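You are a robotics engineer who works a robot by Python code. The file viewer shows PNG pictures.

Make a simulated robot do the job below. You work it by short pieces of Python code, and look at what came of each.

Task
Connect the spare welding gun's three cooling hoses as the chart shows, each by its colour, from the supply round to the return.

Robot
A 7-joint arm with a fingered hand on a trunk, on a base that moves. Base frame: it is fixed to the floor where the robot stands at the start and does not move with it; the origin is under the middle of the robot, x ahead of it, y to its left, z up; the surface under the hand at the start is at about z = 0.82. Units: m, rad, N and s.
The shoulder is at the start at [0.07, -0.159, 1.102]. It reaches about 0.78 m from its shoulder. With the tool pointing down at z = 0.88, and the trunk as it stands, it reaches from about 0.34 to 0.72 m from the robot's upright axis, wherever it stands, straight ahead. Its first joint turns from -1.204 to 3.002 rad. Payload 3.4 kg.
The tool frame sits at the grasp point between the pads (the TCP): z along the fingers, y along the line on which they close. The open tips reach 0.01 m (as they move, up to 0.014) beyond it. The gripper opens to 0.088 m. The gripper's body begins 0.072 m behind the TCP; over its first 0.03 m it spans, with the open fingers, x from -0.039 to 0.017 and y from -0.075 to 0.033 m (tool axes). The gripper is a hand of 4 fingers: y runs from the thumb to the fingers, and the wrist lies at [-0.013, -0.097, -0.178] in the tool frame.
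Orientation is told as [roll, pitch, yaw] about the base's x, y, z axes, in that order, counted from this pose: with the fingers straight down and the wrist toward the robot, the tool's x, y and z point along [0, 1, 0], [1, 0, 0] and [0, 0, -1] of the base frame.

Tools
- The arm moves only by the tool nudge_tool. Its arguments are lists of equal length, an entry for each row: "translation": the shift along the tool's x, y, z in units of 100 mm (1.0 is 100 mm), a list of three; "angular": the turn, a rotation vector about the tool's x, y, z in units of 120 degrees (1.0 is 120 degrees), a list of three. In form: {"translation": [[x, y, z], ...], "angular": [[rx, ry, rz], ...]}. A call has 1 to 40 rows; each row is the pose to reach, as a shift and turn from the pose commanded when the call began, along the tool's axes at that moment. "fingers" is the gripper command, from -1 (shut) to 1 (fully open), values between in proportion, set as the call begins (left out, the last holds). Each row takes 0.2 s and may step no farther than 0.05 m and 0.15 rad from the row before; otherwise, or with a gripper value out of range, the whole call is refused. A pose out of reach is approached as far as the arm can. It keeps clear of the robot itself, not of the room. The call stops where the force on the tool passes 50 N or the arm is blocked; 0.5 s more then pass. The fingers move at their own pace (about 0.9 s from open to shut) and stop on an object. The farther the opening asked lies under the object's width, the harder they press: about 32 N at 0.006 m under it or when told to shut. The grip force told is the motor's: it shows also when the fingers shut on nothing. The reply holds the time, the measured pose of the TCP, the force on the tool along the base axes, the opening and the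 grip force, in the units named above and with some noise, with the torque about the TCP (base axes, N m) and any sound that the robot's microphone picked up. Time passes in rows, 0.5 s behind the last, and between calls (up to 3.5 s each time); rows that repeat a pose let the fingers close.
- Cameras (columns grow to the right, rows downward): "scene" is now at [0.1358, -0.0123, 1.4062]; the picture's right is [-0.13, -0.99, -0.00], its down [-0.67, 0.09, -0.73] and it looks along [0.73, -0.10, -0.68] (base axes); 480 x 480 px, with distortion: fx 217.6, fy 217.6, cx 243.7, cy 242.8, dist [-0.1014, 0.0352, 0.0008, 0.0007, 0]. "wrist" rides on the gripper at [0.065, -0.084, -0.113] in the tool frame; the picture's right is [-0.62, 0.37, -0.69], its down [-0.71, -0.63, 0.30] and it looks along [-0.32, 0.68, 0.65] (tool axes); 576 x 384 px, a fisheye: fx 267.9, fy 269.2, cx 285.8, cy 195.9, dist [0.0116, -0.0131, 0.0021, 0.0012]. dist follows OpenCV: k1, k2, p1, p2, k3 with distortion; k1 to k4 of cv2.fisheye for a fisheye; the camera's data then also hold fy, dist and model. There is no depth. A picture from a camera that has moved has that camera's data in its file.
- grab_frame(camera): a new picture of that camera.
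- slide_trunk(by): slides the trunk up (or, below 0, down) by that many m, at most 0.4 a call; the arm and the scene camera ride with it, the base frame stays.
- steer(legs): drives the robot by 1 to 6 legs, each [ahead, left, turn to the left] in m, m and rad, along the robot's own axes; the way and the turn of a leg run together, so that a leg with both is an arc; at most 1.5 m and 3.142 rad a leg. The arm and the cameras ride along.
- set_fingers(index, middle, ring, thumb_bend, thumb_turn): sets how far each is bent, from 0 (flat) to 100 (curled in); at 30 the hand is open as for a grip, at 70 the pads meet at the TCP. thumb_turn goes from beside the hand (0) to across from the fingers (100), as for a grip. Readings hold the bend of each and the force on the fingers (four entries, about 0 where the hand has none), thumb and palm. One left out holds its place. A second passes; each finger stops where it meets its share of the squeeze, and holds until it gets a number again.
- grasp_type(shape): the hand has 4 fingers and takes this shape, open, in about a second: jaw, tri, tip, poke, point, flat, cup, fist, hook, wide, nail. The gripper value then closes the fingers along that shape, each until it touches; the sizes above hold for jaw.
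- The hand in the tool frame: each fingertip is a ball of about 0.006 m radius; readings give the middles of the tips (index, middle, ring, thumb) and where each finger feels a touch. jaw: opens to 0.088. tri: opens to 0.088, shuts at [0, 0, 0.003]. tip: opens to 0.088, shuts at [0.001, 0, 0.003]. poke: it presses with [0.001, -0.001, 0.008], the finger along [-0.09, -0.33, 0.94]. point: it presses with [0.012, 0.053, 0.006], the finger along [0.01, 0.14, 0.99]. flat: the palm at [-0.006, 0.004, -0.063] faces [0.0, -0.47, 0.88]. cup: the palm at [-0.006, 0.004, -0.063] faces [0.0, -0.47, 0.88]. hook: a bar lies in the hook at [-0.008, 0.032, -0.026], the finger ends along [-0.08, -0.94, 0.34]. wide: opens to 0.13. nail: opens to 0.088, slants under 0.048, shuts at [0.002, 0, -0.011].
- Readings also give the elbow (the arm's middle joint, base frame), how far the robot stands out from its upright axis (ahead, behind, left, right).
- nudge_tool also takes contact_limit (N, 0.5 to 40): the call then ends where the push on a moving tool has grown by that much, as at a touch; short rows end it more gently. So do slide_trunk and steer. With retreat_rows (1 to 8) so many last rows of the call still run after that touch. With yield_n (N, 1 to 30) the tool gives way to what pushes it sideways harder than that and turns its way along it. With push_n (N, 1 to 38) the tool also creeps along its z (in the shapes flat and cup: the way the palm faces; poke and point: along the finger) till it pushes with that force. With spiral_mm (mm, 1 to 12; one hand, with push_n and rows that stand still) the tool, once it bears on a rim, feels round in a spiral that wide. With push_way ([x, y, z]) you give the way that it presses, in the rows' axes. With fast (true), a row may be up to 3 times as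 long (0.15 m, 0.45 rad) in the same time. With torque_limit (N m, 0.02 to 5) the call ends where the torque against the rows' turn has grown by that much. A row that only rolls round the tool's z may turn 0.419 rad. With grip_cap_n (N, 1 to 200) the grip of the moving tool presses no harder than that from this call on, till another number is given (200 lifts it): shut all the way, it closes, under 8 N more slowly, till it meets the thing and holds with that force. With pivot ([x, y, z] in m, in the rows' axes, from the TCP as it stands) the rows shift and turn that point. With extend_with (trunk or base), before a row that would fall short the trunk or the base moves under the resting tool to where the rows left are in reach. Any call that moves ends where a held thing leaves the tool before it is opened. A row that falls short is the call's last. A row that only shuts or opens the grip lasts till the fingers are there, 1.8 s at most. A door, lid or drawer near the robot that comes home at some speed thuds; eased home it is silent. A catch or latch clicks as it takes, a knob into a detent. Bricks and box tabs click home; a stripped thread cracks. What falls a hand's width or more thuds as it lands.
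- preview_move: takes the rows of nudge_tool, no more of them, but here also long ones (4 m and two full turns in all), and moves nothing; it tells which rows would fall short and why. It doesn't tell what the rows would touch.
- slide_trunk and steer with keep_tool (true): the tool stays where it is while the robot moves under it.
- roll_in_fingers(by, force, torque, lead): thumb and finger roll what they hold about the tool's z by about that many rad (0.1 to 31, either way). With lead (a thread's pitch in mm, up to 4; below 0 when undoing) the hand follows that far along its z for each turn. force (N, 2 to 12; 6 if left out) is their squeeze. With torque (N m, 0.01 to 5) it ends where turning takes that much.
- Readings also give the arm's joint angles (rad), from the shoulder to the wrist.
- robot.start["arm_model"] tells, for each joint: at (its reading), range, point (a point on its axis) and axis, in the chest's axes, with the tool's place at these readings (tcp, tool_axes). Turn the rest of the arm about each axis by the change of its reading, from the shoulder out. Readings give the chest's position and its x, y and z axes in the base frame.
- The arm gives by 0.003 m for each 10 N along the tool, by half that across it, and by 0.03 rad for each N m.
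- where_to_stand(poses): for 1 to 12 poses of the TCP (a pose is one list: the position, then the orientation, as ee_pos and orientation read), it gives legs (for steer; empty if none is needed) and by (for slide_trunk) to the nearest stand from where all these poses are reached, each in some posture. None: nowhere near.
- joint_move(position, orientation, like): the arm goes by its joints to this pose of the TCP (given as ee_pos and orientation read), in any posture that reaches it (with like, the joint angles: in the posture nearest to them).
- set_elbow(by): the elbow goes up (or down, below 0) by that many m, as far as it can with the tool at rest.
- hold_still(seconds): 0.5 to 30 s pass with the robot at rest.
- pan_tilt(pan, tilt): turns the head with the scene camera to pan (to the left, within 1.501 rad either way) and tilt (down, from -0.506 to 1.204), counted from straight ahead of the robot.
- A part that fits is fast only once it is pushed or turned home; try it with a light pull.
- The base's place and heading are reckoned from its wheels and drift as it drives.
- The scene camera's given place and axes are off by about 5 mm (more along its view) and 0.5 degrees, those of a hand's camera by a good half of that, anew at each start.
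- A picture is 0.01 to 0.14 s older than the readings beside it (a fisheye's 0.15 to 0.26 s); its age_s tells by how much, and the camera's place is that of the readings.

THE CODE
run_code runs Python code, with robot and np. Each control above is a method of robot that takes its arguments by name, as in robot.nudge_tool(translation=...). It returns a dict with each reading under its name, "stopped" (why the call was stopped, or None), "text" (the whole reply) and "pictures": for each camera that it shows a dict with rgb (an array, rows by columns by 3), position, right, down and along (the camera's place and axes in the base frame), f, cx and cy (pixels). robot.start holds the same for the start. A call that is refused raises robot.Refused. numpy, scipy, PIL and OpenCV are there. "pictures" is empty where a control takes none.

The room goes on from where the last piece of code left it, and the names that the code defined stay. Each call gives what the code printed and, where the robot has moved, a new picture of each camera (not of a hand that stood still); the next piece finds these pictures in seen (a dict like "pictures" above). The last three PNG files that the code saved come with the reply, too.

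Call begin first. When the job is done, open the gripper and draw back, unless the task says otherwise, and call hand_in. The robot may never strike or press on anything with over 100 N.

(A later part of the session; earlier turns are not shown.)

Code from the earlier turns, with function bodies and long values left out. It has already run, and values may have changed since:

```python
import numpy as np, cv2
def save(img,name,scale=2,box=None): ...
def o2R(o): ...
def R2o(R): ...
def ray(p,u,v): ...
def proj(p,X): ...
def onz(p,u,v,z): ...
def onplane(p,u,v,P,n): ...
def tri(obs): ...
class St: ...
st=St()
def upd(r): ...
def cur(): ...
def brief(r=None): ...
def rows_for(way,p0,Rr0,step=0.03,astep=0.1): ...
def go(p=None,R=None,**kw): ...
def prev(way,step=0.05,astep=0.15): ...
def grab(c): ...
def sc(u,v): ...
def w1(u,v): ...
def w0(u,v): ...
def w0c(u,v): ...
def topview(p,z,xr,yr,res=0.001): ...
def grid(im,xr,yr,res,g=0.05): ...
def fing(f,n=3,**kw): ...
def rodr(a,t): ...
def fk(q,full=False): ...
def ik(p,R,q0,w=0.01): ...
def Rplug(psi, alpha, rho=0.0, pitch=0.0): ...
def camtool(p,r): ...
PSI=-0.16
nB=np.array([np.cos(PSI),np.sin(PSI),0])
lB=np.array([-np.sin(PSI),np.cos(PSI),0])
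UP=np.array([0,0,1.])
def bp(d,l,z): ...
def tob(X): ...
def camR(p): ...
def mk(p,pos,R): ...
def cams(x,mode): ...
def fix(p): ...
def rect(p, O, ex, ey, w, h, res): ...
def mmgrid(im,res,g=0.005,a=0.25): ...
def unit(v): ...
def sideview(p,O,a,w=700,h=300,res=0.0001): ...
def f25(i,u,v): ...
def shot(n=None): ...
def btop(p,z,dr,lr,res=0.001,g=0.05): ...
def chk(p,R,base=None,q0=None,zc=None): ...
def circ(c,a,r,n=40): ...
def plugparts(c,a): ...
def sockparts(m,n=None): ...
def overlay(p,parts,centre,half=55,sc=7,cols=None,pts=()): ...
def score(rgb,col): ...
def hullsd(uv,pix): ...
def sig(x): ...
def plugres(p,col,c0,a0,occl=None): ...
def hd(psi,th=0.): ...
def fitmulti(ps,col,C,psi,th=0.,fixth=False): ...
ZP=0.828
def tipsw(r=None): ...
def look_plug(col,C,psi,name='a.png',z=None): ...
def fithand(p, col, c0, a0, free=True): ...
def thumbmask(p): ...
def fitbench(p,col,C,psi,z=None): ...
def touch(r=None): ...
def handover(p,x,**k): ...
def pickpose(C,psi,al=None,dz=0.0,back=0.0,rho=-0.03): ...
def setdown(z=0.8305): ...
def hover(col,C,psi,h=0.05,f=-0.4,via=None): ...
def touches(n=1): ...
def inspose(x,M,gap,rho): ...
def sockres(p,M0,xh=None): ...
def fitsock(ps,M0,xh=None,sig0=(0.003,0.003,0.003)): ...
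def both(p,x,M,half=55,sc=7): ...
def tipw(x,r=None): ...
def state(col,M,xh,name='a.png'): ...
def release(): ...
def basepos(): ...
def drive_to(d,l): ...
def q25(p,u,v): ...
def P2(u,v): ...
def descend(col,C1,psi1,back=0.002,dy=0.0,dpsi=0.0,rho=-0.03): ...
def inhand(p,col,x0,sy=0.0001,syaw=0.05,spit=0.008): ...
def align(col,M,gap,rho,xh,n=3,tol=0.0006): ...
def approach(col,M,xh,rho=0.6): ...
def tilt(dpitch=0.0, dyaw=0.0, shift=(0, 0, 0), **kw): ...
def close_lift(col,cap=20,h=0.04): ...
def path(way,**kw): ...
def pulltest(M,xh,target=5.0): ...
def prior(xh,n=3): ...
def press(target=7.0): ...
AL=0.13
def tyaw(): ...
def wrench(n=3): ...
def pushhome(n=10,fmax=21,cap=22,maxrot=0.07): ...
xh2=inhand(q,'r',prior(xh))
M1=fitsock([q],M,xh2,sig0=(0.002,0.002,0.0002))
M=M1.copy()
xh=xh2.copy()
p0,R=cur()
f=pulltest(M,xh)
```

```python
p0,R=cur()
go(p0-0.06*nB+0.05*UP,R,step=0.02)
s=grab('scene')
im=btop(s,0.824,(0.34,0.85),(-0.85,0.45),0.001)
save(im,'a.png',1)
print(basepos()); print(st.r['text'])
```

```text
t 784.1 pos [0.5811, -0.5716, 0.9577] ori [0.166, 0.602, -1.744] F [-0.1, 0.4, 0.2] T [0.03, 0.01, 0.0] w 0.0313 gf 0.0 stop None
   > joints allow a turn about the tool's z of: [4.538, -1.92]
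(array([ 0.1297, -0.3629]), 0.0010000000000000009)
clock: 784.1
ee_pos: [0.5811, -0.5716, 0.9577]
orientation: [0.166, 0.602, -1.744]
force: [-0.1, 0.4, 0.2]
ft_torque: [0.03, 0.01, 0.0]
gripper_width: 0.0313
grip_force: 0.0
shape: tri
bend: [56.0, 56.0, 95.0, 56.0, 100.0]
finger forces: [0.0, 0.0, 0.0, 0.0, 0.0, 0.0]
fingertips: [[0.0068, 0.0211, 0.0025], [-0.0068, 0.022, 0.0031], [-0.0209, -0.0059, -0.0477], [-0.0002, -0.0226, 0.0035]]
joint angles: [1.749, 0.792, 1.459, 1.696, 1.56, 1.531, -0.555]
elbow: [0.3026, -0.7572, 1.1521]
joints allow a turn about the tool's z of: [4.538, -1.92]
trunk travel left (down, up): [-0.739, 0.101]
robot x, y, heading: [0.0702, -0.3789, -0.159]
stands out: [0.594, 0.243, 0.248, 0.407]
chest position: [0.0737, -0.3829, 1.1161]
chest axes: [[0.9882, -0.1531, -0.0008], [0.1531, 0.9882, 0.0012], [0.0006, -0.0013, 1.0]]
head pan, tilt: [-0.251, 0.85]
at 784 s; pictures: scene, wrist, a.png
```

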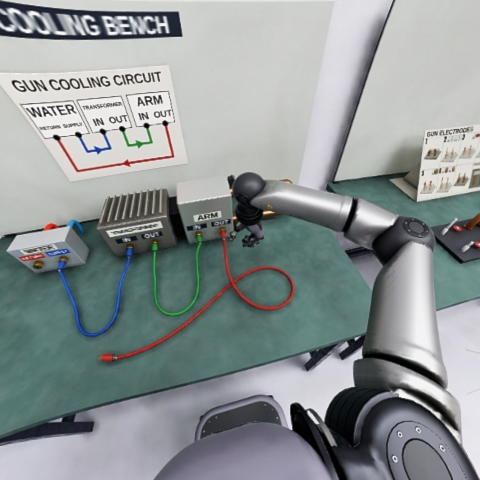

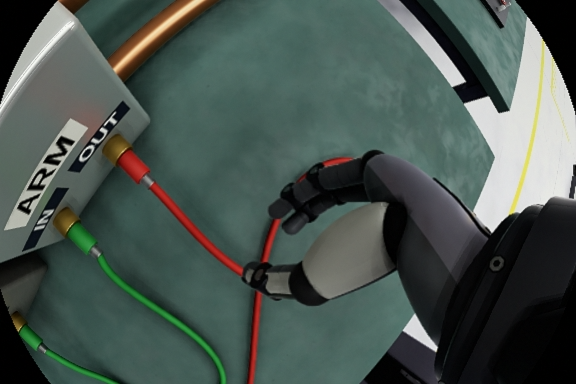

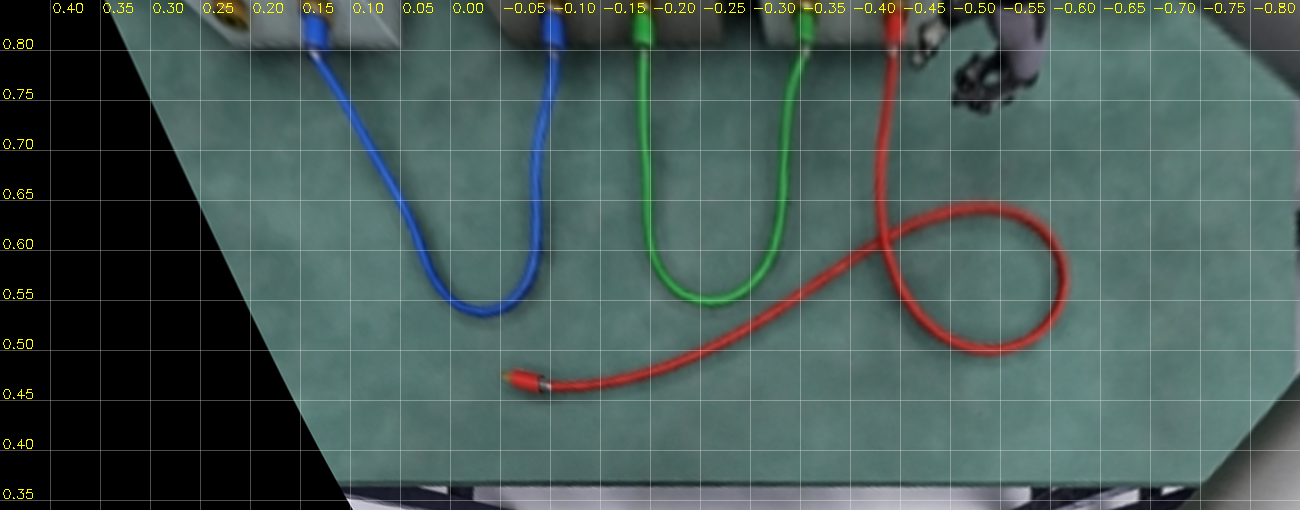

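```python
C=bp(0.470,-0.075,ZP); psi=1.36+PSI
for bd in (0.13,0.05,0.0):
  for bl in (-0.25,-0.15,-0.05,0.05):
    out=[]
    for h in (0.0,0.06,0.2):
        p,R=pickpose(C,psi); q,e,m,el=chk(p+[0,0,h],R,base=(bd,bl,0))
        out.append('e%.3f m%.2f elz%.2f'%(np.max(e),np.min(m),el[2]))
    print(bd,bl,out,q.round(2))
print([j['range'] for j in robot.start['arm_model']['joints']] if 'joints' in robot.start['arm_model'] else robot.start['arm_model'])
```

```text
0.13 -0.25 ['e0.000 m0.23 elz1.12', 'e0.000 m0.23 elz1.19', 'e0.000 m0.34 elz1.30'] [ 2.3  -0.06  1.43  1.95  1.57  1.45 -0.89]
0.13 -0.15 ['e0.000 m0.25 elz1.15', 'e0.000 m0.18 elz1.24', 'e0.000 m0.22 elz1.31'] [ 2.34  0.29  1.37  2.3   1.53  1.41 -0.9 ]
0.13 -0.05 ['e0.000 m0.00 elz1.17', 'e0.117 m0.00 elz1.21', 'e0.051 m0.00 elz1.26'] [ 2.28  0.72  1.38  2.51  1.49  1.49 -1.11]
0.13 0.05 ['e0.215 m0.00 elz1.04', 'e0.309 m0.00 elz1.08', 'e0.202 m0.00 elz1.16'] [ 1.91  1.2   1.72  2.51  1.52  1.66 -1.6 ]
0.05 -0.25 ['e0.000 m0.32 elz1.11', 'e0.000 m0.32 elz1.17', 'e0.000 m0.38 elz1.27'] [ 2.19 -0.02  1.35  1.75  1.47  1.39 -1.11]
0.05 -0.15 ['e0.000 m0.47 elz1.17', 'e0.000 m0.40 elz1.20', 'e0.000 m0.43 elz1.28'] [ 2.26  0.32  1.27  2.08  1.43  1.34 -1.12]
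0.05 -0.05 ['e0.000 m0.24 elz1.15', 'e0.000 m0.17 elz1.18', 'e0.000 m0.21 elz1.25'] [ 2.26  0.72  1.23  2.31  1.34  1.35 -1.28]
0.05 0.05 ['e0.000 m0.15 elz1.14', 'e0.000 m0.07 elz1.16', 'e0.000 m0.11 elz1.19'] [ 2.18  1.16  1.29  2.41  1.28  1.39 -1.61]
0.0 -0.25 ['e0.000 m0.34 elz1.10', 'e0.000 m0.35 elz1.16', 'e0.000 m0.38 elz1.26'] [ 2.12 -0.03  1.32  1.59  1.43  1.36 -1.25]
0.0 -0.15 ['e0.000 m0.60 elz1.16', 'e0.000 m0.57 elz1.20', 'e0.000 m0.60 elz1.27'] [ 2.2   0.31  1.24  1.91  1.4   1.29 -1.26]
0.0 -0.05 ['e0.000 m0.42 elz1.15', 'e0.000 m0.36 elz1.18', 'e0.000 m0.39 elz1.25'] [ 2.21  0.67  1.2   2.13  1.32  1.28 -1.4 ]
0.0 0.05 ['e0.000 m0.33 elz1.14', 'e0.000 m0.26 elz1.17', 'e0.000 m0.30 elz1.20'] [ 2.16  1.06  1.24  2.22  1.26  1.3  -1.68]
{'at': [2.23245, 0.28519, 1.59349, 1.64986, 1.58912, 1.59523, -1.77657], 'range': [[-1.15192, 2.96706], [-0.40143, 2.56563], [-2.56563, 2.56563], [0.03491, 2.51327], [-2.86234, 2.86234], [-2.00713, 2.00713], [-3.00197, 3.00197]], 'point': [[0.0693, -0.0915, 0.0004], [0.0693, -0.1581, 0.0004], [0.1328, -0.1817, 0.0499], [0.287, -0.2093, 0.1709], [0.3228, -0.1236, 0.2016], [0.3521, 0.0709, 0.23], [0.3852, 0.071, 0.186]], 'axis': [[0.0, -1.0, 0.0006], [0.6149, -0.0005, -0.7886], [0.7568, -0.2809, 0.5902], [-0.6198, -0.0213, 0.7845], [0.1474, 0.9787, 0.143], [-0.782, 0.2038, -0.589], [0.6018, 0.001, -0.7987]], 'slides': [False, False, False, False, False, False, False], 'tcp': [0.4489, 0.0837, 0.0521], 'tool_axes': [[-0.0011, 1.0, 0.0005], [1.0, 0.0011, -0.0001], [-0.0001, 0.0005, -1.0]]}
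at 784 s; pictures: none, as the robot has not moved
```

```python
drive_to(0.05,-0.17)
upd(robot.pan_tilt(pan=-0.1,tilt=0.85))
p,R=pickpose(C,psi)
p0,R0=cur()
print(tob(p0))
way=[(bp(0.53,-0.2,0.98),Rplug(0.7+PSI,AL,0.1)),(p+[0,0,0.10]-0.02*R[:,1],R)]
prev(way)
```

```text
t 786.1 pos [0.5318, -0.3715, 0.9569] ori [0.166, 0.602, -1.743] F [0.7, -0.5, 0.0] T [-0.03, -0.01, -0.01] w 0.0313 gf 0.1 stop None
base (array([ 0.0508, -0.1771]), 0.0050000000000000044)
[ 0.5843 -0.2823  0.9567]
would fall short: row 23 (row 23: joint 1, 7 at its end (1 is at the shoulder); short by 0.03 m and 5.655 rad; another posture of the arm reaches the last pose; with extend_with the robot looks for a place from which the rows are in reach)
fingertips at the last pose, as now bent (base frame): [[0.374, -0.51, 0.834], [0.386, -0.511, 0.841], [0.372, -0.535, 0.892], [0.374, -0.553, 0.838]]
at 787 s; pictures: scene, wrist
```

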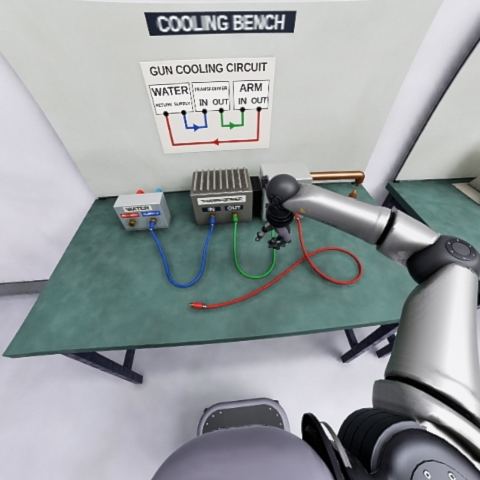

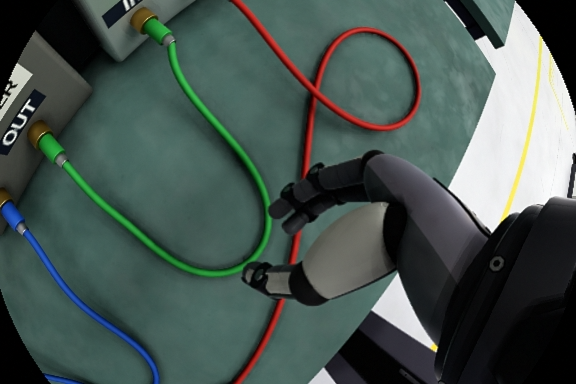

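```python
print(way, cur())
```

```text
[(array([ 0.4914, -0.2819,  0.98  ]), array([[ 0.8571,  0.5116,  0.0603],
       [ 0.4987, -0.8534,  0.1516],
       [ 0.129 , -0.0998, -0.9866]])), (array([ 0.4332, -0.142 ,  0.9304]), array([[ 0.3557,  0.9316,  0.0747],
       [ 0.9256, -0.3622,  0.11  ],
       [ 0.1296,  0.03  , -0.9911]]))] (array([ 0.5319, -0.3718,  0.9567]), array([[-0.4225, -0.6085,  0.6717],
       [-0.7759,  0.6259,  0.0789],
       [-0.4684, -0.4879, -0.7366]]))
at 787 s; pictures: none, as the robot has not moved
```

```python
R0=np.array([[0,1,0],[1,0,0],[0,0,-1.]]).T
print(cur())
prev(way);
```

```text
(array([ 0.5319, -0.3718,  0.9567]), array([[ 0.9556, -0.1436,  0.2573],
       [-0.2626, -0.811 ,  0.5227],
       [ 0.1337, -0.5671, -0.8127]]))
every row is in reach
fingertips at the last pose, as now bent (base frame): [[0.456, -0.144, 0.928], [0.451, -0.157, 0.927], [0.417, -0.165, 0.973], [0.414, -0.135, 0.926]]
at 787 s; pictures: scene, wrist
```

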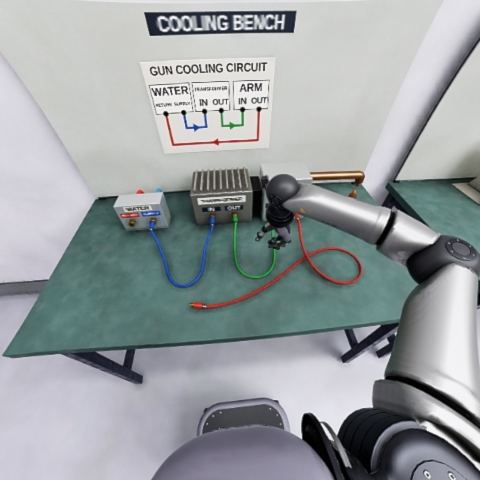

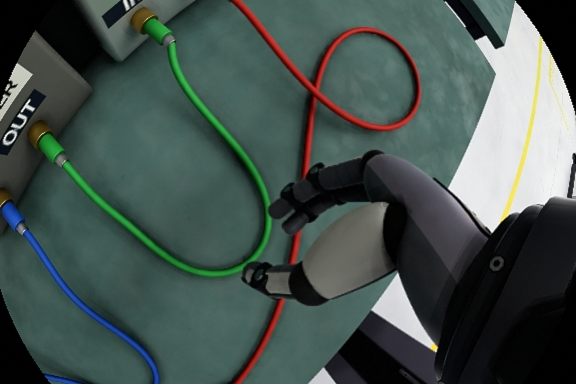

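```python
path(way)
C1,psi1=look_plug('r',C,psi)
```

```text
t 791.3 pos [0.4316, -0.1423, 0.9302] ori [0.126, -0.028, -0.367] F [-0.3, 0.3, 0.2] T [0.0, 0.01, -0.03] w 0.0313 gf 0.1 stop None
   > joints allow a turn about the tool's z of: [4.538, -1.396]
fit [ 0.4511 -0.1551  0.828 ] 1.177 moved mm 6.3 rms 0.14
at 792 s; pictures: scene, wrist, a.png
```

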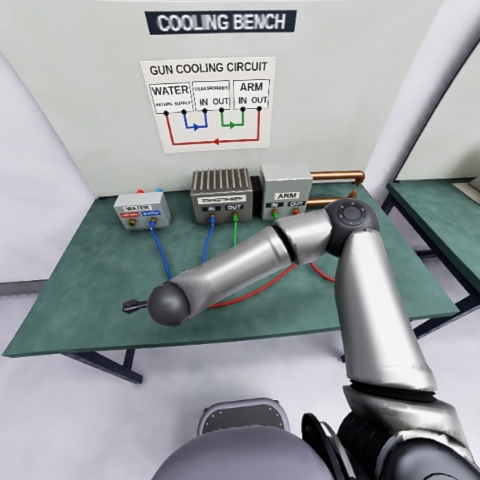

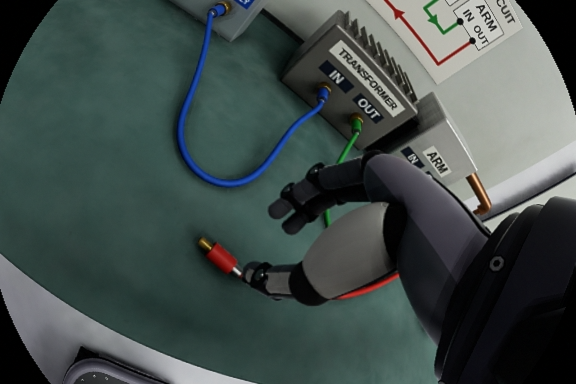

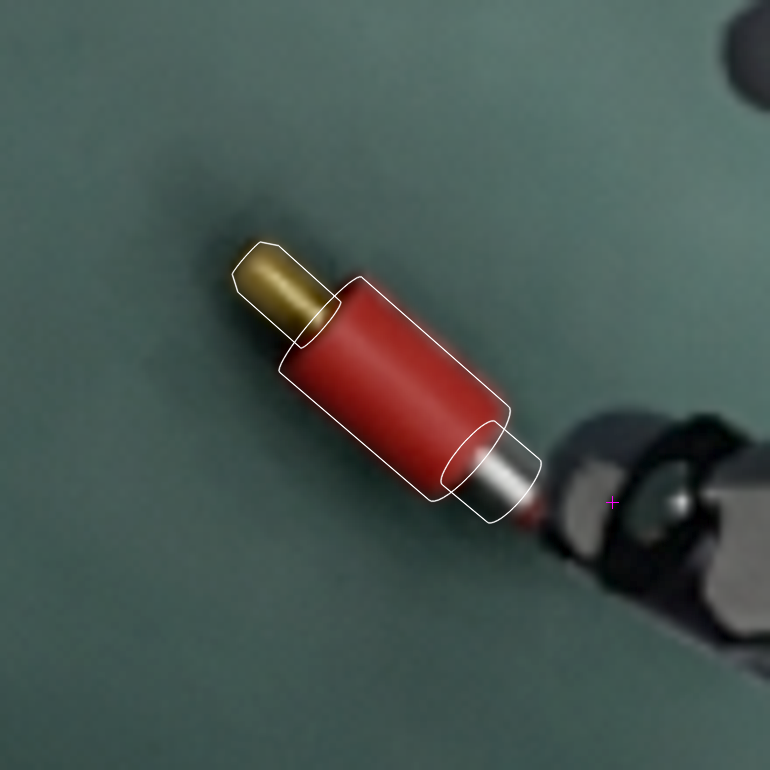

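```python
C1,psi1=hover('r',C1,psi1,f=-0.42)
C3,psi3=descend('r',C1,psi1,back=0.003,rho=-0.03)
```

```text
t 792.8 pos [0.4335, -0.1465, 0.8803] ori [0.136, -0.037, -0.393] F [0.8, 0.4, 0.5] T [0.02, -0.01, -0.02] w 0.0228 gf 0.1 stop None
   > joints allow a turn about the tool's z of: [4.538, -3.84]
fit [ 0.4503 -0.1542  0.828 ] 1.183 moved mm 1.2 rms 0.14
fit [ 0.4521 -0.1544  0.828 ] 1.181 moved mm 1.8 rms 0.14
t 798.6 pos [0.4492, -0.157, 0.8303] ori [0.129, -0.026, -0.383] F [-1.1, 0.7, 2.9] T [0.0, 0.07, -0.02] w 0.0231 gf 0.1 stop None
   > touch: [-, [-0.0108, 0.0161, 0.0096], -, [-0.0048, -0.0208, 0.0106]]
   > joints allow a turn about the tool's z of: [4.712, -4.538]
fit [ 0.4519 -0.1549  0.828 ] 1.203 moved mm 0.5 rms 0.14
plug in tool [0.0029 0.0018 0.0026] dpsi 0.021342858063833958
t 799.1 pos [0.449, -0.1572, 0.8302] ori [0.129, -0.026, -0.383] F [-0.7, -0.1, 5.2] T [0.0, 0.07, 0.0] w 0.0232 gf 0.0 stop None
   > mean force: [-0.21, 0.39, 4.28]
   > touch: [-, [-0.0114, 0.0174, 0.0095], -, [-0.0052, -0.0211, 0.0094]]
[0.8278 0.8271 0.873  0.827 ]
at 799 s; pictures: scene, wrist, a.png
```

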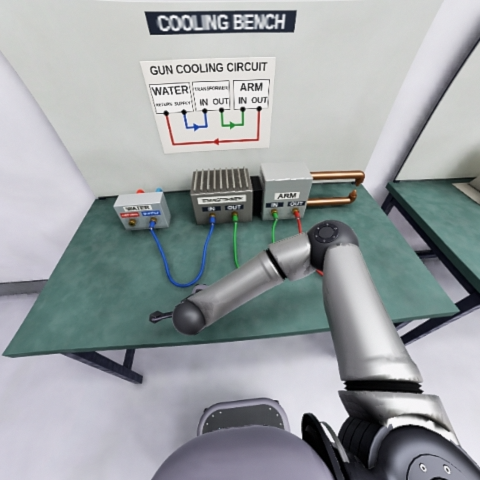

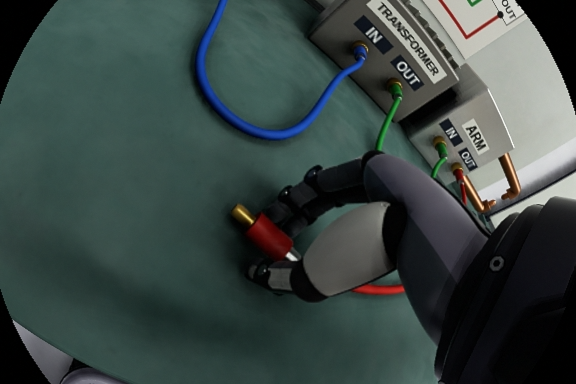

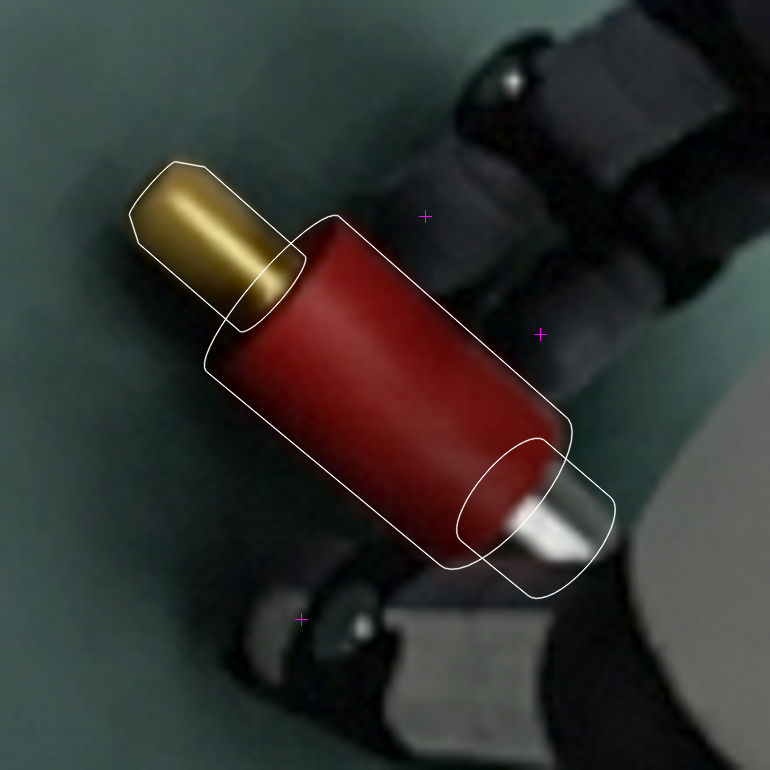

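```python
press(4.5)
xh=close_lift('r')
```

```text
t 799.1 pos [0.449, -0.1572, 0.8302] ori [0.129, -0.026, -0.383] F [-0.7, -0.1, 5.2] T [0.0, 0.07, 0.0] w 0.0232 gf 0.0 stop None
   > mean force: [-0.21, 0.39, 4.28]
   > touch: [-, [-0.0114, 0.0174, 0.0095], -, [-0.0052, -0.0211, 0.0094]]
t 801.5 pos [0.4493, -0.1562, 0.8302] ori [0.129, -0.026, -0.383] F [-0.2, 0.3, 4.3] T [-0.02, 0.03, -0.01] w 0.0099 gf 19.8 stop None
   > mean force: [-0.62, 0.44, 4.31]
   > touch: [[0.008, 0.0057, 0.0038], [-0.0076, 0.008, 0.0025], -, [-0.0002, -0.0104, 0.0028]]
   > joints allow a turn about the tool's z of: [4.712, -4.538]
in hand [ 0.0016  0.001   0.0043 -0.1232  0.1298] tip [ 0.027  -0.0021  0.0076] rms 0.156
  centre height on bench 0.8262012774464174
t 804.7 pos [0.4512, -0.1567, 0.868] ori [0.126, -0.027, -0.384] F [-0.3, -0.4, -1.0] T [0.0, 0.01, 0.02] w 0.0086 gf 19.8 stop None
   > touch: [[0.0044, 0.0071, 0.0037], [-0.0083, 0.0066, 0.0018], -, [0.0003, -0.0098, 0.003]]
   > joints allow a turn about the tool's z of: [5.061, -4.538]
touch [ 0.0042  0.0071  0.0041 -0.0069  0.0073  0.003   0.0001 -0.0096  0.0025] yaw by touch -0.015 y0 -0.0001
in hand [ 0.0007 -0.0001  0.0033 -0.0607  0.1353] tip [ 0.0263 -0.0016  0.0068] rms 0.179
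at 807 s; pictures: scene, wrist, a.png
```

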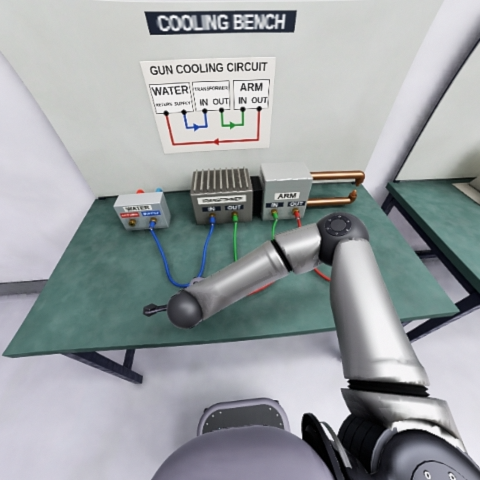

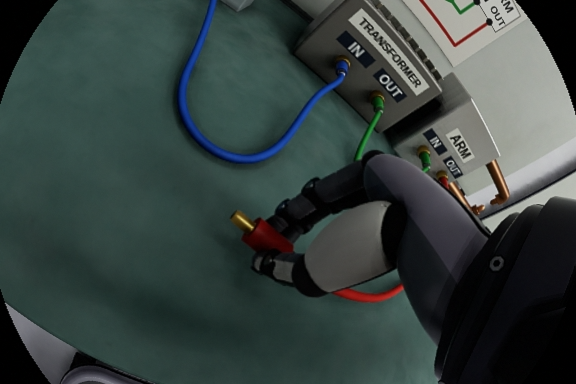

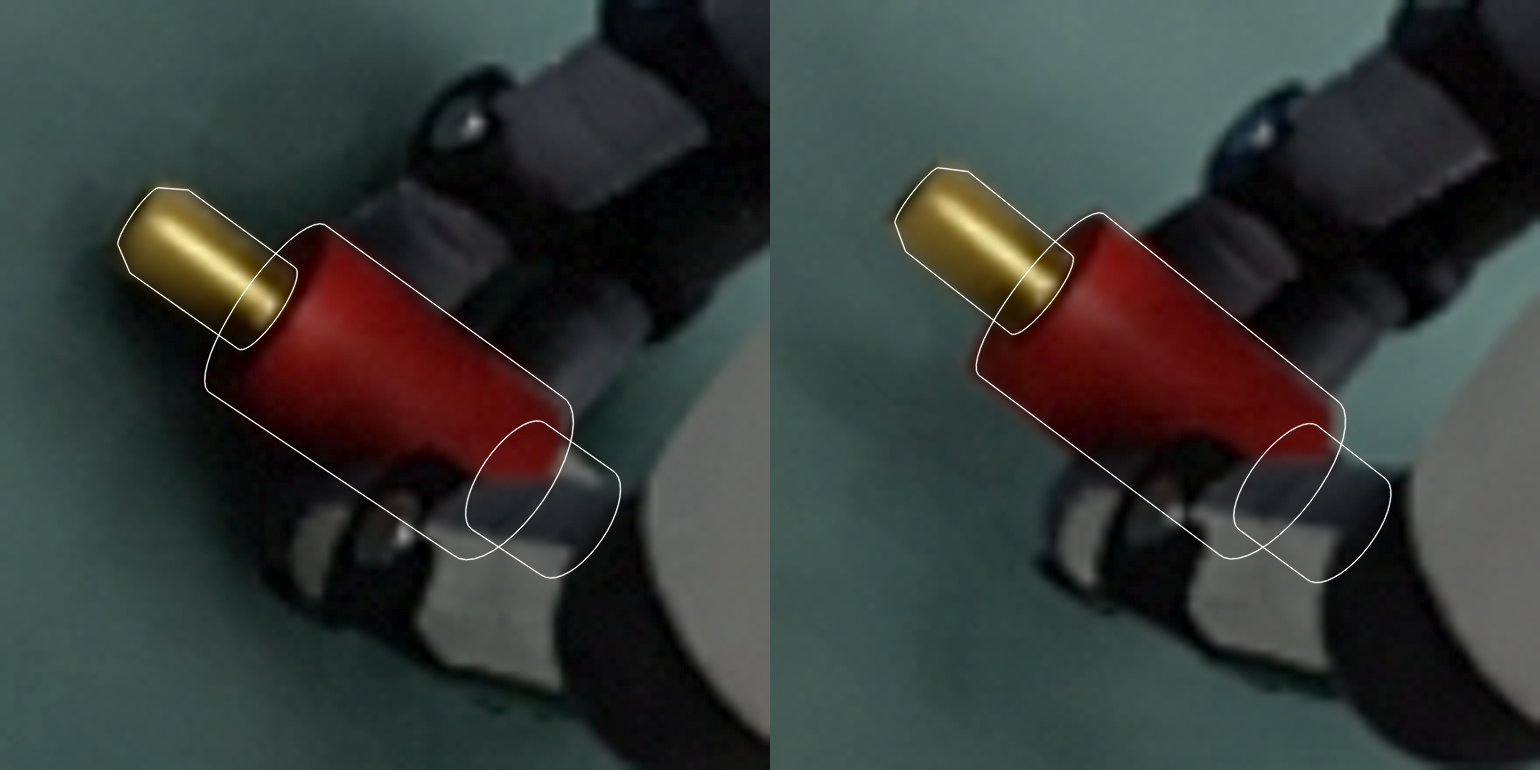

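```python
p0,R=cur()
go(p0+0.10*UP+0.04*lB-0.02*nB,R,step=0.012)
drive_to(0.05,-0.08)
upd(robot.pan_tilt(pan=-0.3,tilt=0.85))
s=grab('scene'); save(btop(s,0.824,(0.34,0.85),(-0.85,0.45),0.001),'a.png',1); print(tob(cur()[0]))
```

```text
t 809.3 pos [0.4347, -0.1162, 0.9684] ori [0.126, -0.027, -0.384] F [-0.4, 0.3, -0.3] T [0.01, -0.03, 0.02] w 0.0087 gf 19.9 stop None
   > touch: [[0.0044, 0.0072, 0.004], [-0.0083, 0.0075, 0.0035], -, [-0.0018, -0.0089, 0.0026]]
   > joints allow a turn about the tool's z of: [5.061, -1.571]
t 811.0 pos [0.4503, -0.0205, 0.9682] ori [0.13, -0.026, -0.386] F [0.1, -0.7, -0.3] T [0.0, 0.0, -0.01] w 0.0081 gf 20.0 stop None
   > touch: [[0.0083, 0.0059, 0.0038], [-0.0079, 0.0081, 0.0025], -, [-0.0017, -0.0101, 0.0016]]
base (array([ 0.0527, -0.0743]), 0.009000000000000008)
[0.4478 0.0519 0.9682]
at 812 s; pictures: scene, wrist, a.png
```

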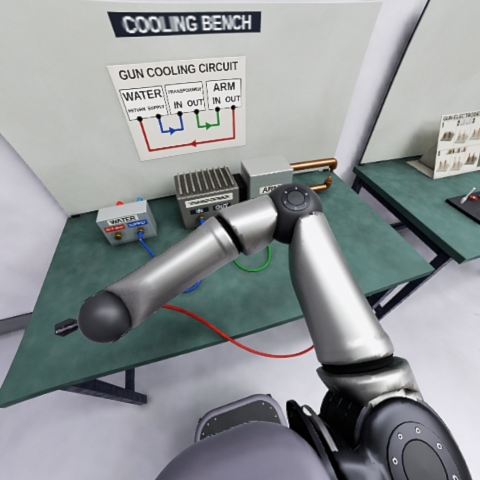

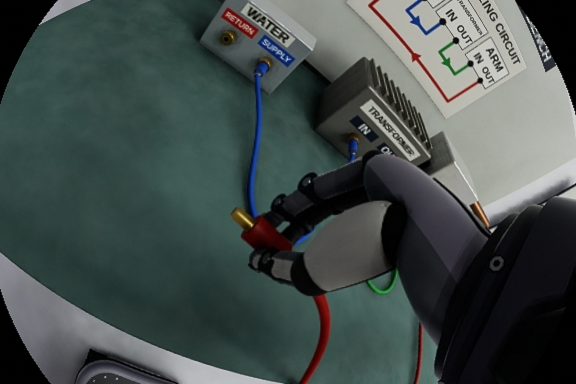

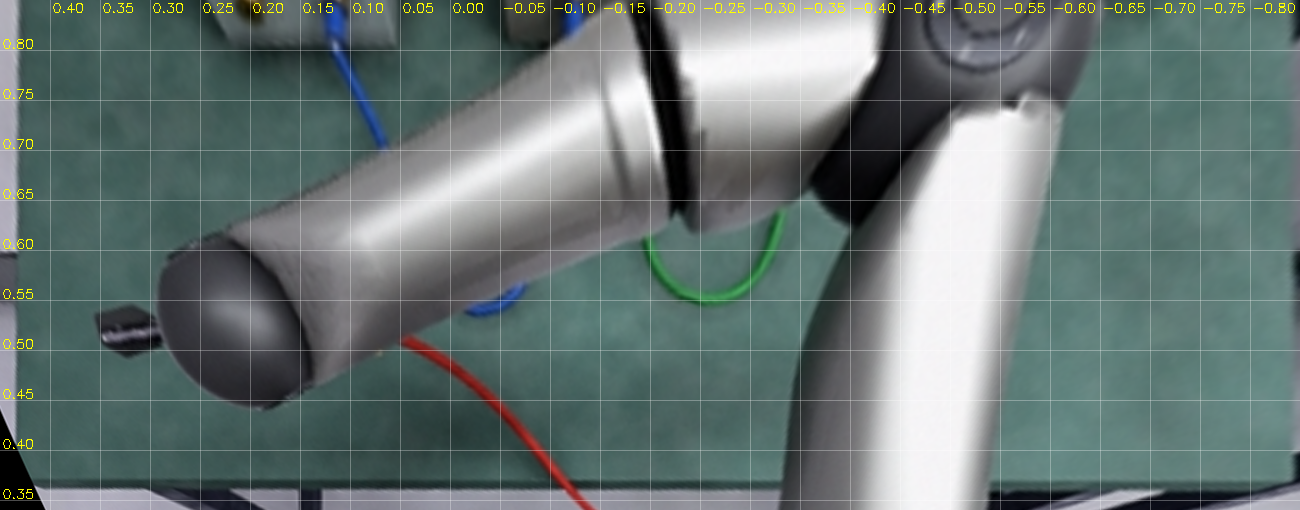

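```python
p0,R=cur()
way=[(bp(0.52,0.12,0.97),Rplug(0.9+PSI,AL,0.0))]
prev(way)
for pp,RR in way: print(chk(pp,RR))
path(way,step=0.01,astep=0.04)
s=grab('scene'); save(s['rgb'],'a.png',2)
```

```text
every row is in reach
fingertips at the last pose, as now bent (base frame): [[0.545, 0.034, 0.968], [0.533, 0.023, 0.967], [0.508, 0.02, 1.022], [0.524, 0.047, 0.969]]
(array([ 1.9706, -0.2684,  1.2695,  1.3183,  1.4665,  1.5869, -0.8807]), np.float64(0.00015129230958482007), np.float64(0.13299874295156477), array([ 0.3424, -0.1858,  1.2097]))
t 815.7 pos [0.5318, 0.0353, 0.9713] ori [0.129, -0.004, -0.83] F [-0.2, 0.2, 0.3] T [0.02, 0.0, 0.0] w 0.0082 gf 20.3 stop None
   > touch: [[0.0078, 0.0069, 0.0039], [-0.0079, 0.007, 0.0037], -, [0.0001, -0.0102, 0.0031]]
   > joints allow a turn about the tool's z of: [0.349, -1.92]
at 816 s; pictures: scene, wrist, a.png
```

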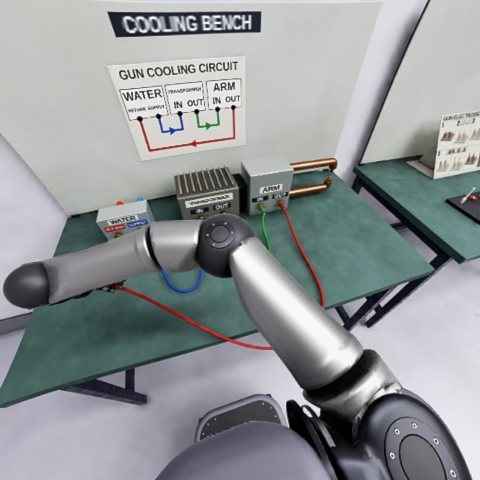

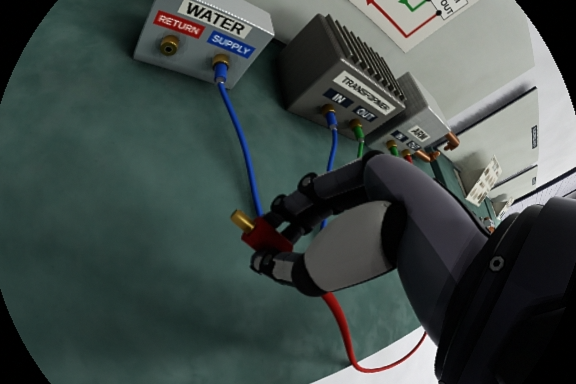

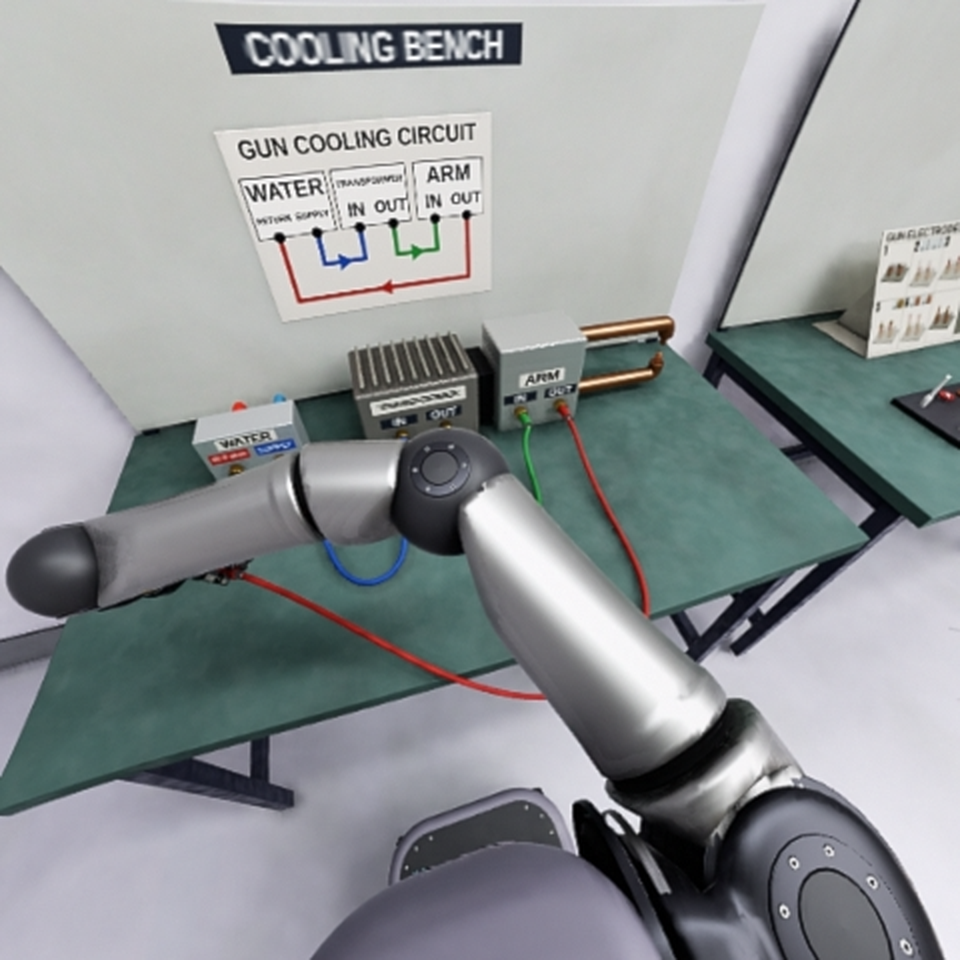

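```python
drive_to(0.08,0.07)
upd(robot.pan_tilt(pan=-0.2,tilt=0.85))
s=grab('scene'); save(s['rgb'],'a.png',2); print(tob(cur()[0])); print(st.r['joint angles'])
```

```text
t 817.6 pos [0.5812, 0.1745, 0.9714] ori [0.134, -0.005, -0.827] F [1.0, -1.8, 0.1] T [-0.01, -0.02, 0.02] w 0.0082 gf 20.1 stop None
   > touch: [[0.0075, 0.0067, 0.0041], [-0.0074, 0.0073, 0.0027], -, [0.0, -0.0098, 0.0023]]
base (array([0.0841, 0.0699]), 0.008000000000000007)
[0.5461 0.2652 0.9714]
[1.843, -0.258, 1.396, 1.304, 1.299, 1.709, -0.902]
at 819 s; pictures: scene, wrist, a.png
```

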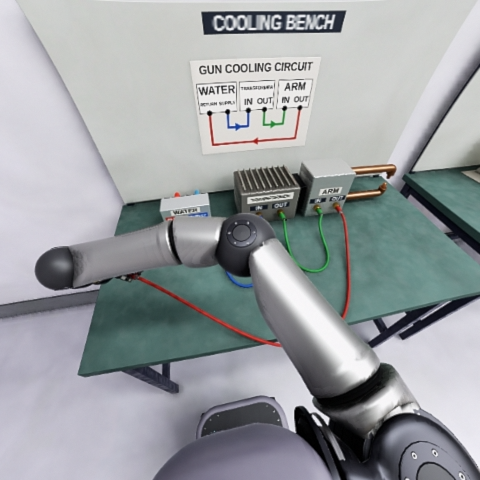

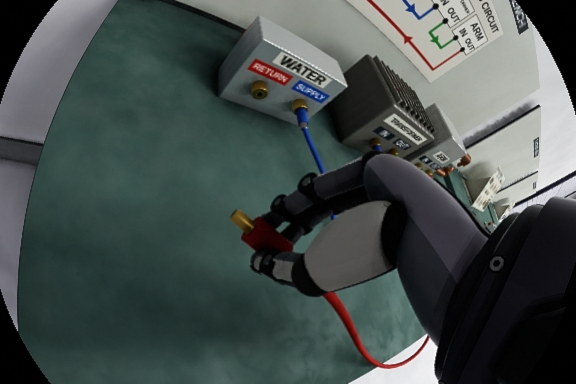

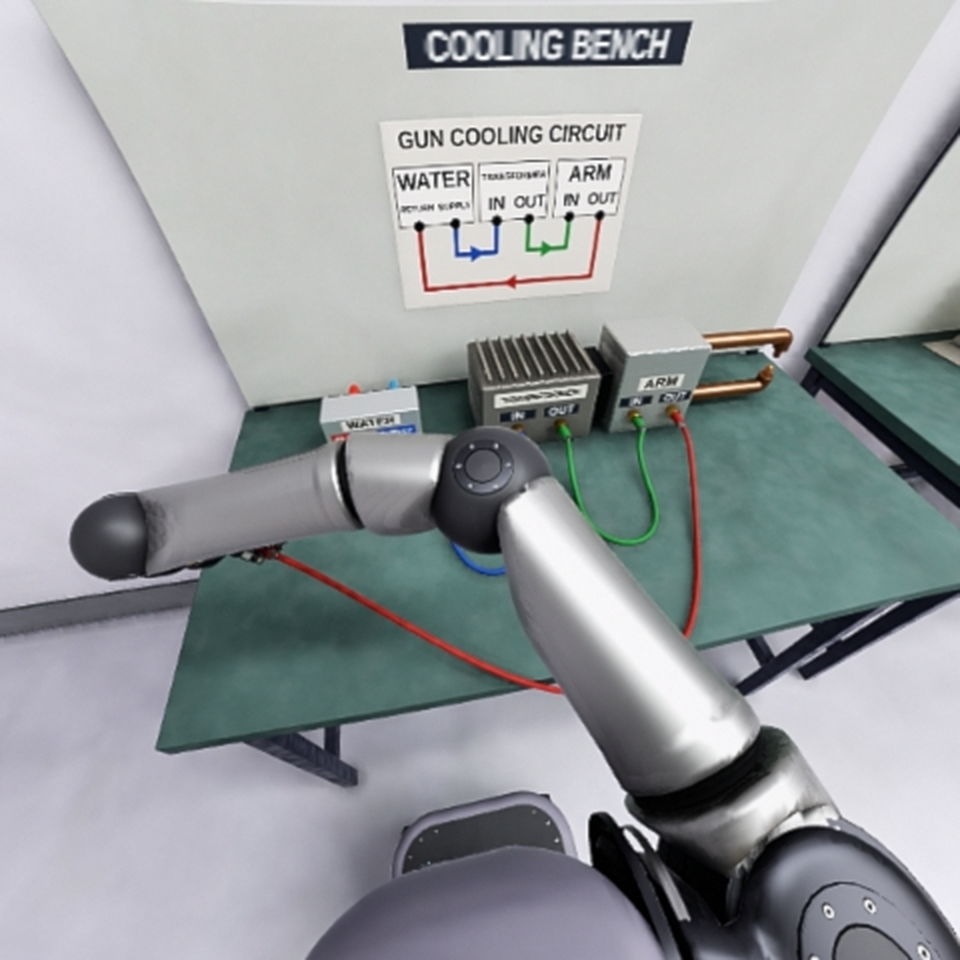

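```python
print(upd(robot.hold_still(seconds=1.0)).get('mean force'))
p0,R=cur()
for bl in (0.2,0.3,0.36): print(bl,chk(p0,R,base=(0.09,bl,0))[1:3])
(d0,l0),h=basepos(); v=rodr(UP,-h)@np.array([0.09-d0,0.32-l0,0])
r=upd(robot.steer(legs=[[float(v[0]),float(v[1]),0]],keep_tool=True)); brief(r); print(basepos(),tob(cur()[0]))
way=[(bp(0.63,0.28,0.96),Rplug(0.55+PSI,AL,0.05))]
prev(way)
path(way,step=0.005,astep=0.03,contact_limit=5)
upd(robot.pan_tilt(pan=-0.45,tilt=0.8))
s=grab('scene'); save(s['rgb'],'a.png',2); print(tob(cur()[0])); print(st.r['joint angles'])
```

```text
[-0.05, 0.01, -0.22]
0.2 (np.float64(3.9503711133684224e-05), np.float64(0.5150897992750403))
0.3 (np.float64(3.3089738962195465e-05), np.float64(0.38710585968986067))
0.36 (np.float64(5.659338141063204e-05), np.float64(0.2878973347490663))
t 825.6 pos [0.5821, 0.1764, 0.97] ori [0.133, -0.004, -0.832] F [-0.1, -0.7, 0.2] T [0.01, -0.02, -0.01] w 0.009 gf 19.7 stop None
   > touch: [[0.0046, 0.0075, 0.0038], [-0.0094, 0.0064, 0.0024], -, [-0.0002, -0.0107, 0.0028]]
(array([0.0897, 0.3243]), 0.0010000000000000009) [0.5466 0.2669 0.97  ]
every row is in reach
fingertips at the last pose, as now bent (base frame): [[0.676, 0.169, 0.957], [0.662, 0.164, 0.957], [0.641, 0.167, 1.012], [0.662, 0.188, 0.958]]
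t 829.8 pos [0.667, 0.176, 0.9608] ori [0.129, 0.049, -1.177] F [1.4, 0.1, -1.1] T [0.01, -0.01, -0.01] w 0.0078 gf 14.0 stop None
   > touch: [[0.0076, 0.0057, 0.0031], [-0.0063, 0.0096, 0.0023], -, [-0.0011, -0.0088, 0.0016]]
   > joints allow a turn about the tool's z of: [4.712, -1.745]
[0.6307 0.2799 0.9608]
[1.868, 0.393, 1.278, 1.632, 1.292, 1.66, -0.874]
at 831 s; pictures: scene, wrist, a.png
```

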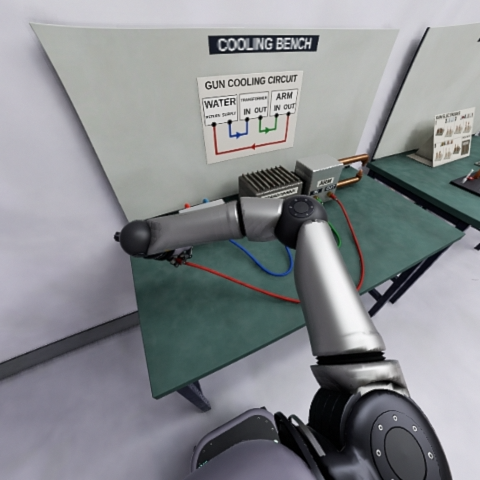

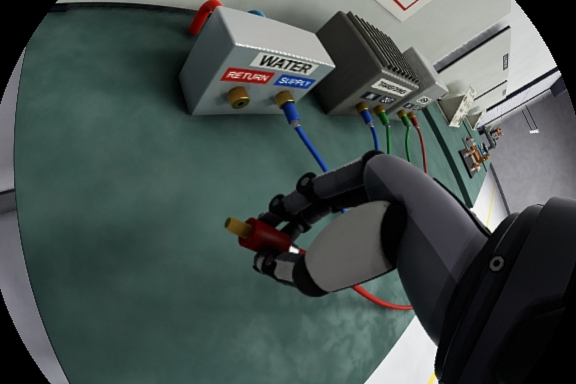

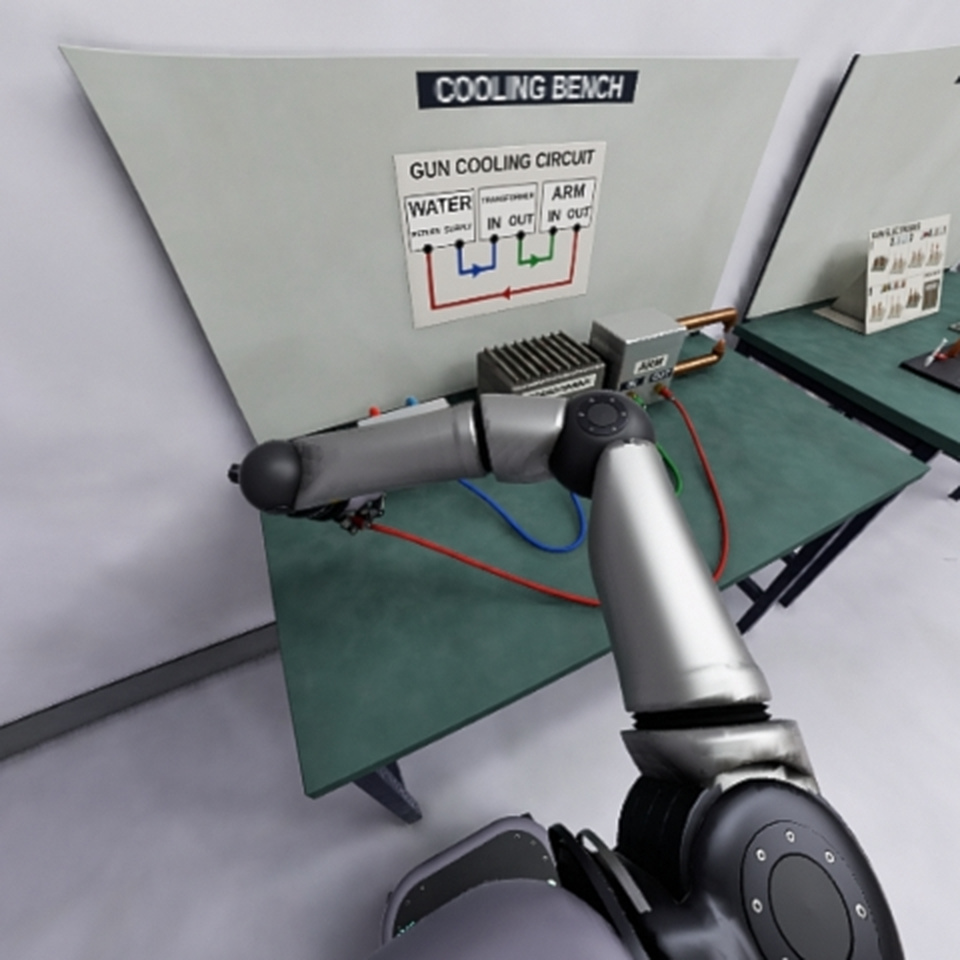

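```python
save(btop(s,0.824,(0.34,0.85),(-0.85,0.45),0.001),'a.png',1)
q=shot(); print(tyaw())
x0=xh.copy(); x0[3]=-0.25
try:
    xt=inhand(q,'r',x0); save(handover(q,xt),'b.png',1)
except Exception as e: print(e)
```

```text
-0.35294117647058826
in hand [ 0.0027 -0.      0.0033 -0.3324  0.1251] tip [ 0.0269 -0.0084  0.0066] rms 0.19
at 831 s; pictures: scene, wrist, a.png, b.png
```

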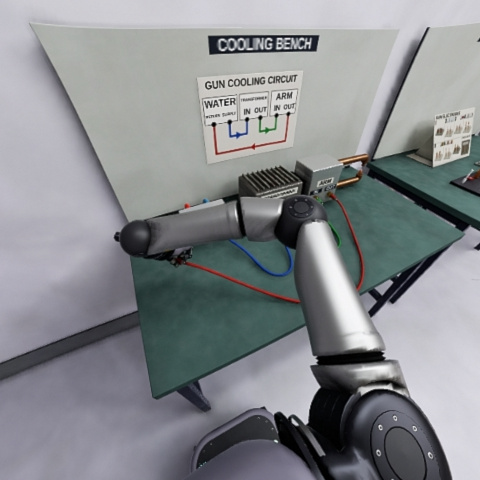

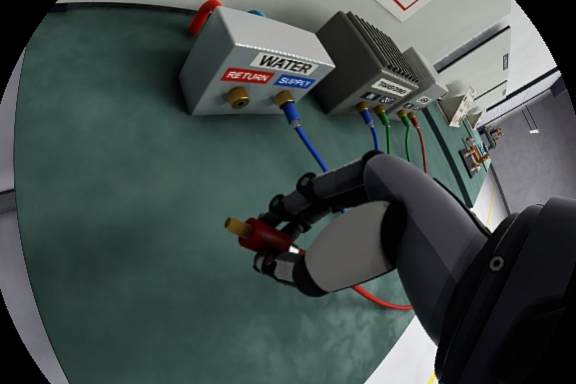

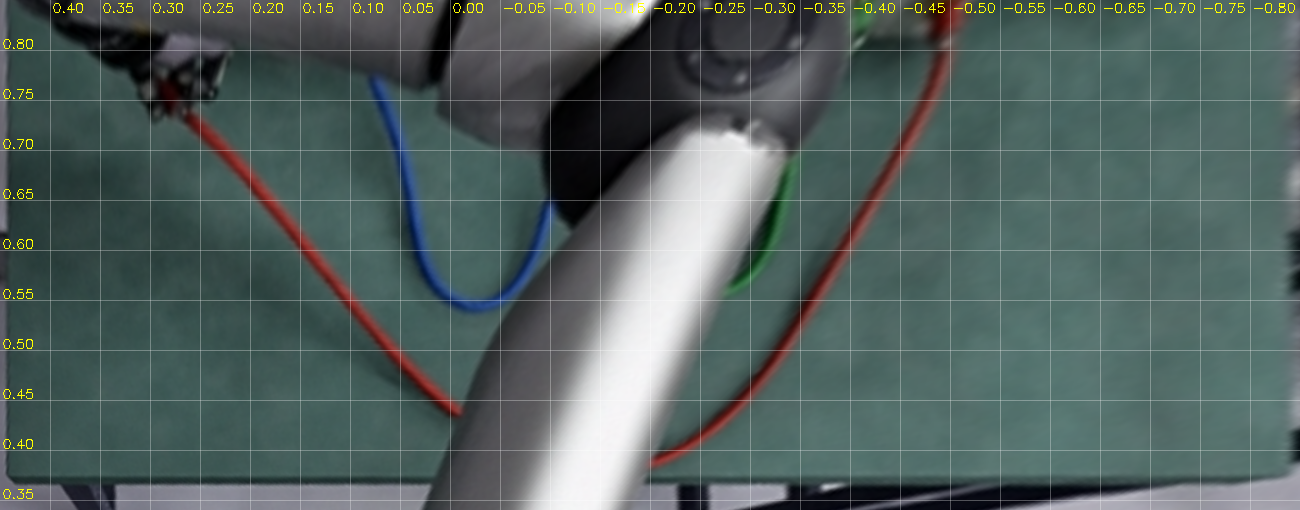

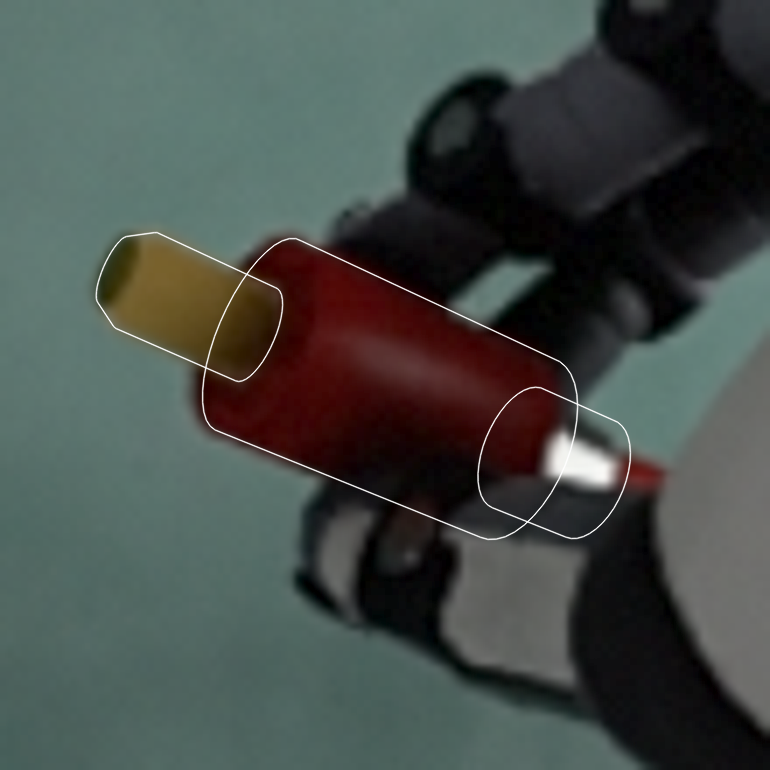

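```python
way=[(bp(0.58,0.345,0.88),Rplug(1.0+PSI,AL,0.0))]
prev(way)
path(way,step=0.005,astep=0.03,contact_limit=5)
print(tyaw())
s=grab('scene'); save(btop(s,0.824,(0.34,0.85),(-0.85,0.45),0.001),'a.png',1)
```

```text
every row is in reach
fingertips at the last pose, as now bent (base frame): [[0.641, 0.249, 0.877], [0.632, 0.236, 0.876], [0.606, 0.23, 0.931], [0.618, 0.255, 0.877]]
t 836.9 pos [0.6279, 0.2479, 0.8777] ori [0.134, 0.002, -0.735] F [0.1, -0.3, -0.7] T [0.01, -0.02, -0.01] w 0.0079 gf 14.6 stop None
   > touch: [[0.0079, 0.006, 0.0042], [-0.0059, 0.0103, 0.003], -, [-0.0015, -0.0078, 0.0024]]
   > joints allow a turn about the tool's z of: [4.538, -1.571]
-0.3115942028985507
at 837 s; pictures: scene, wrist, a.png
```

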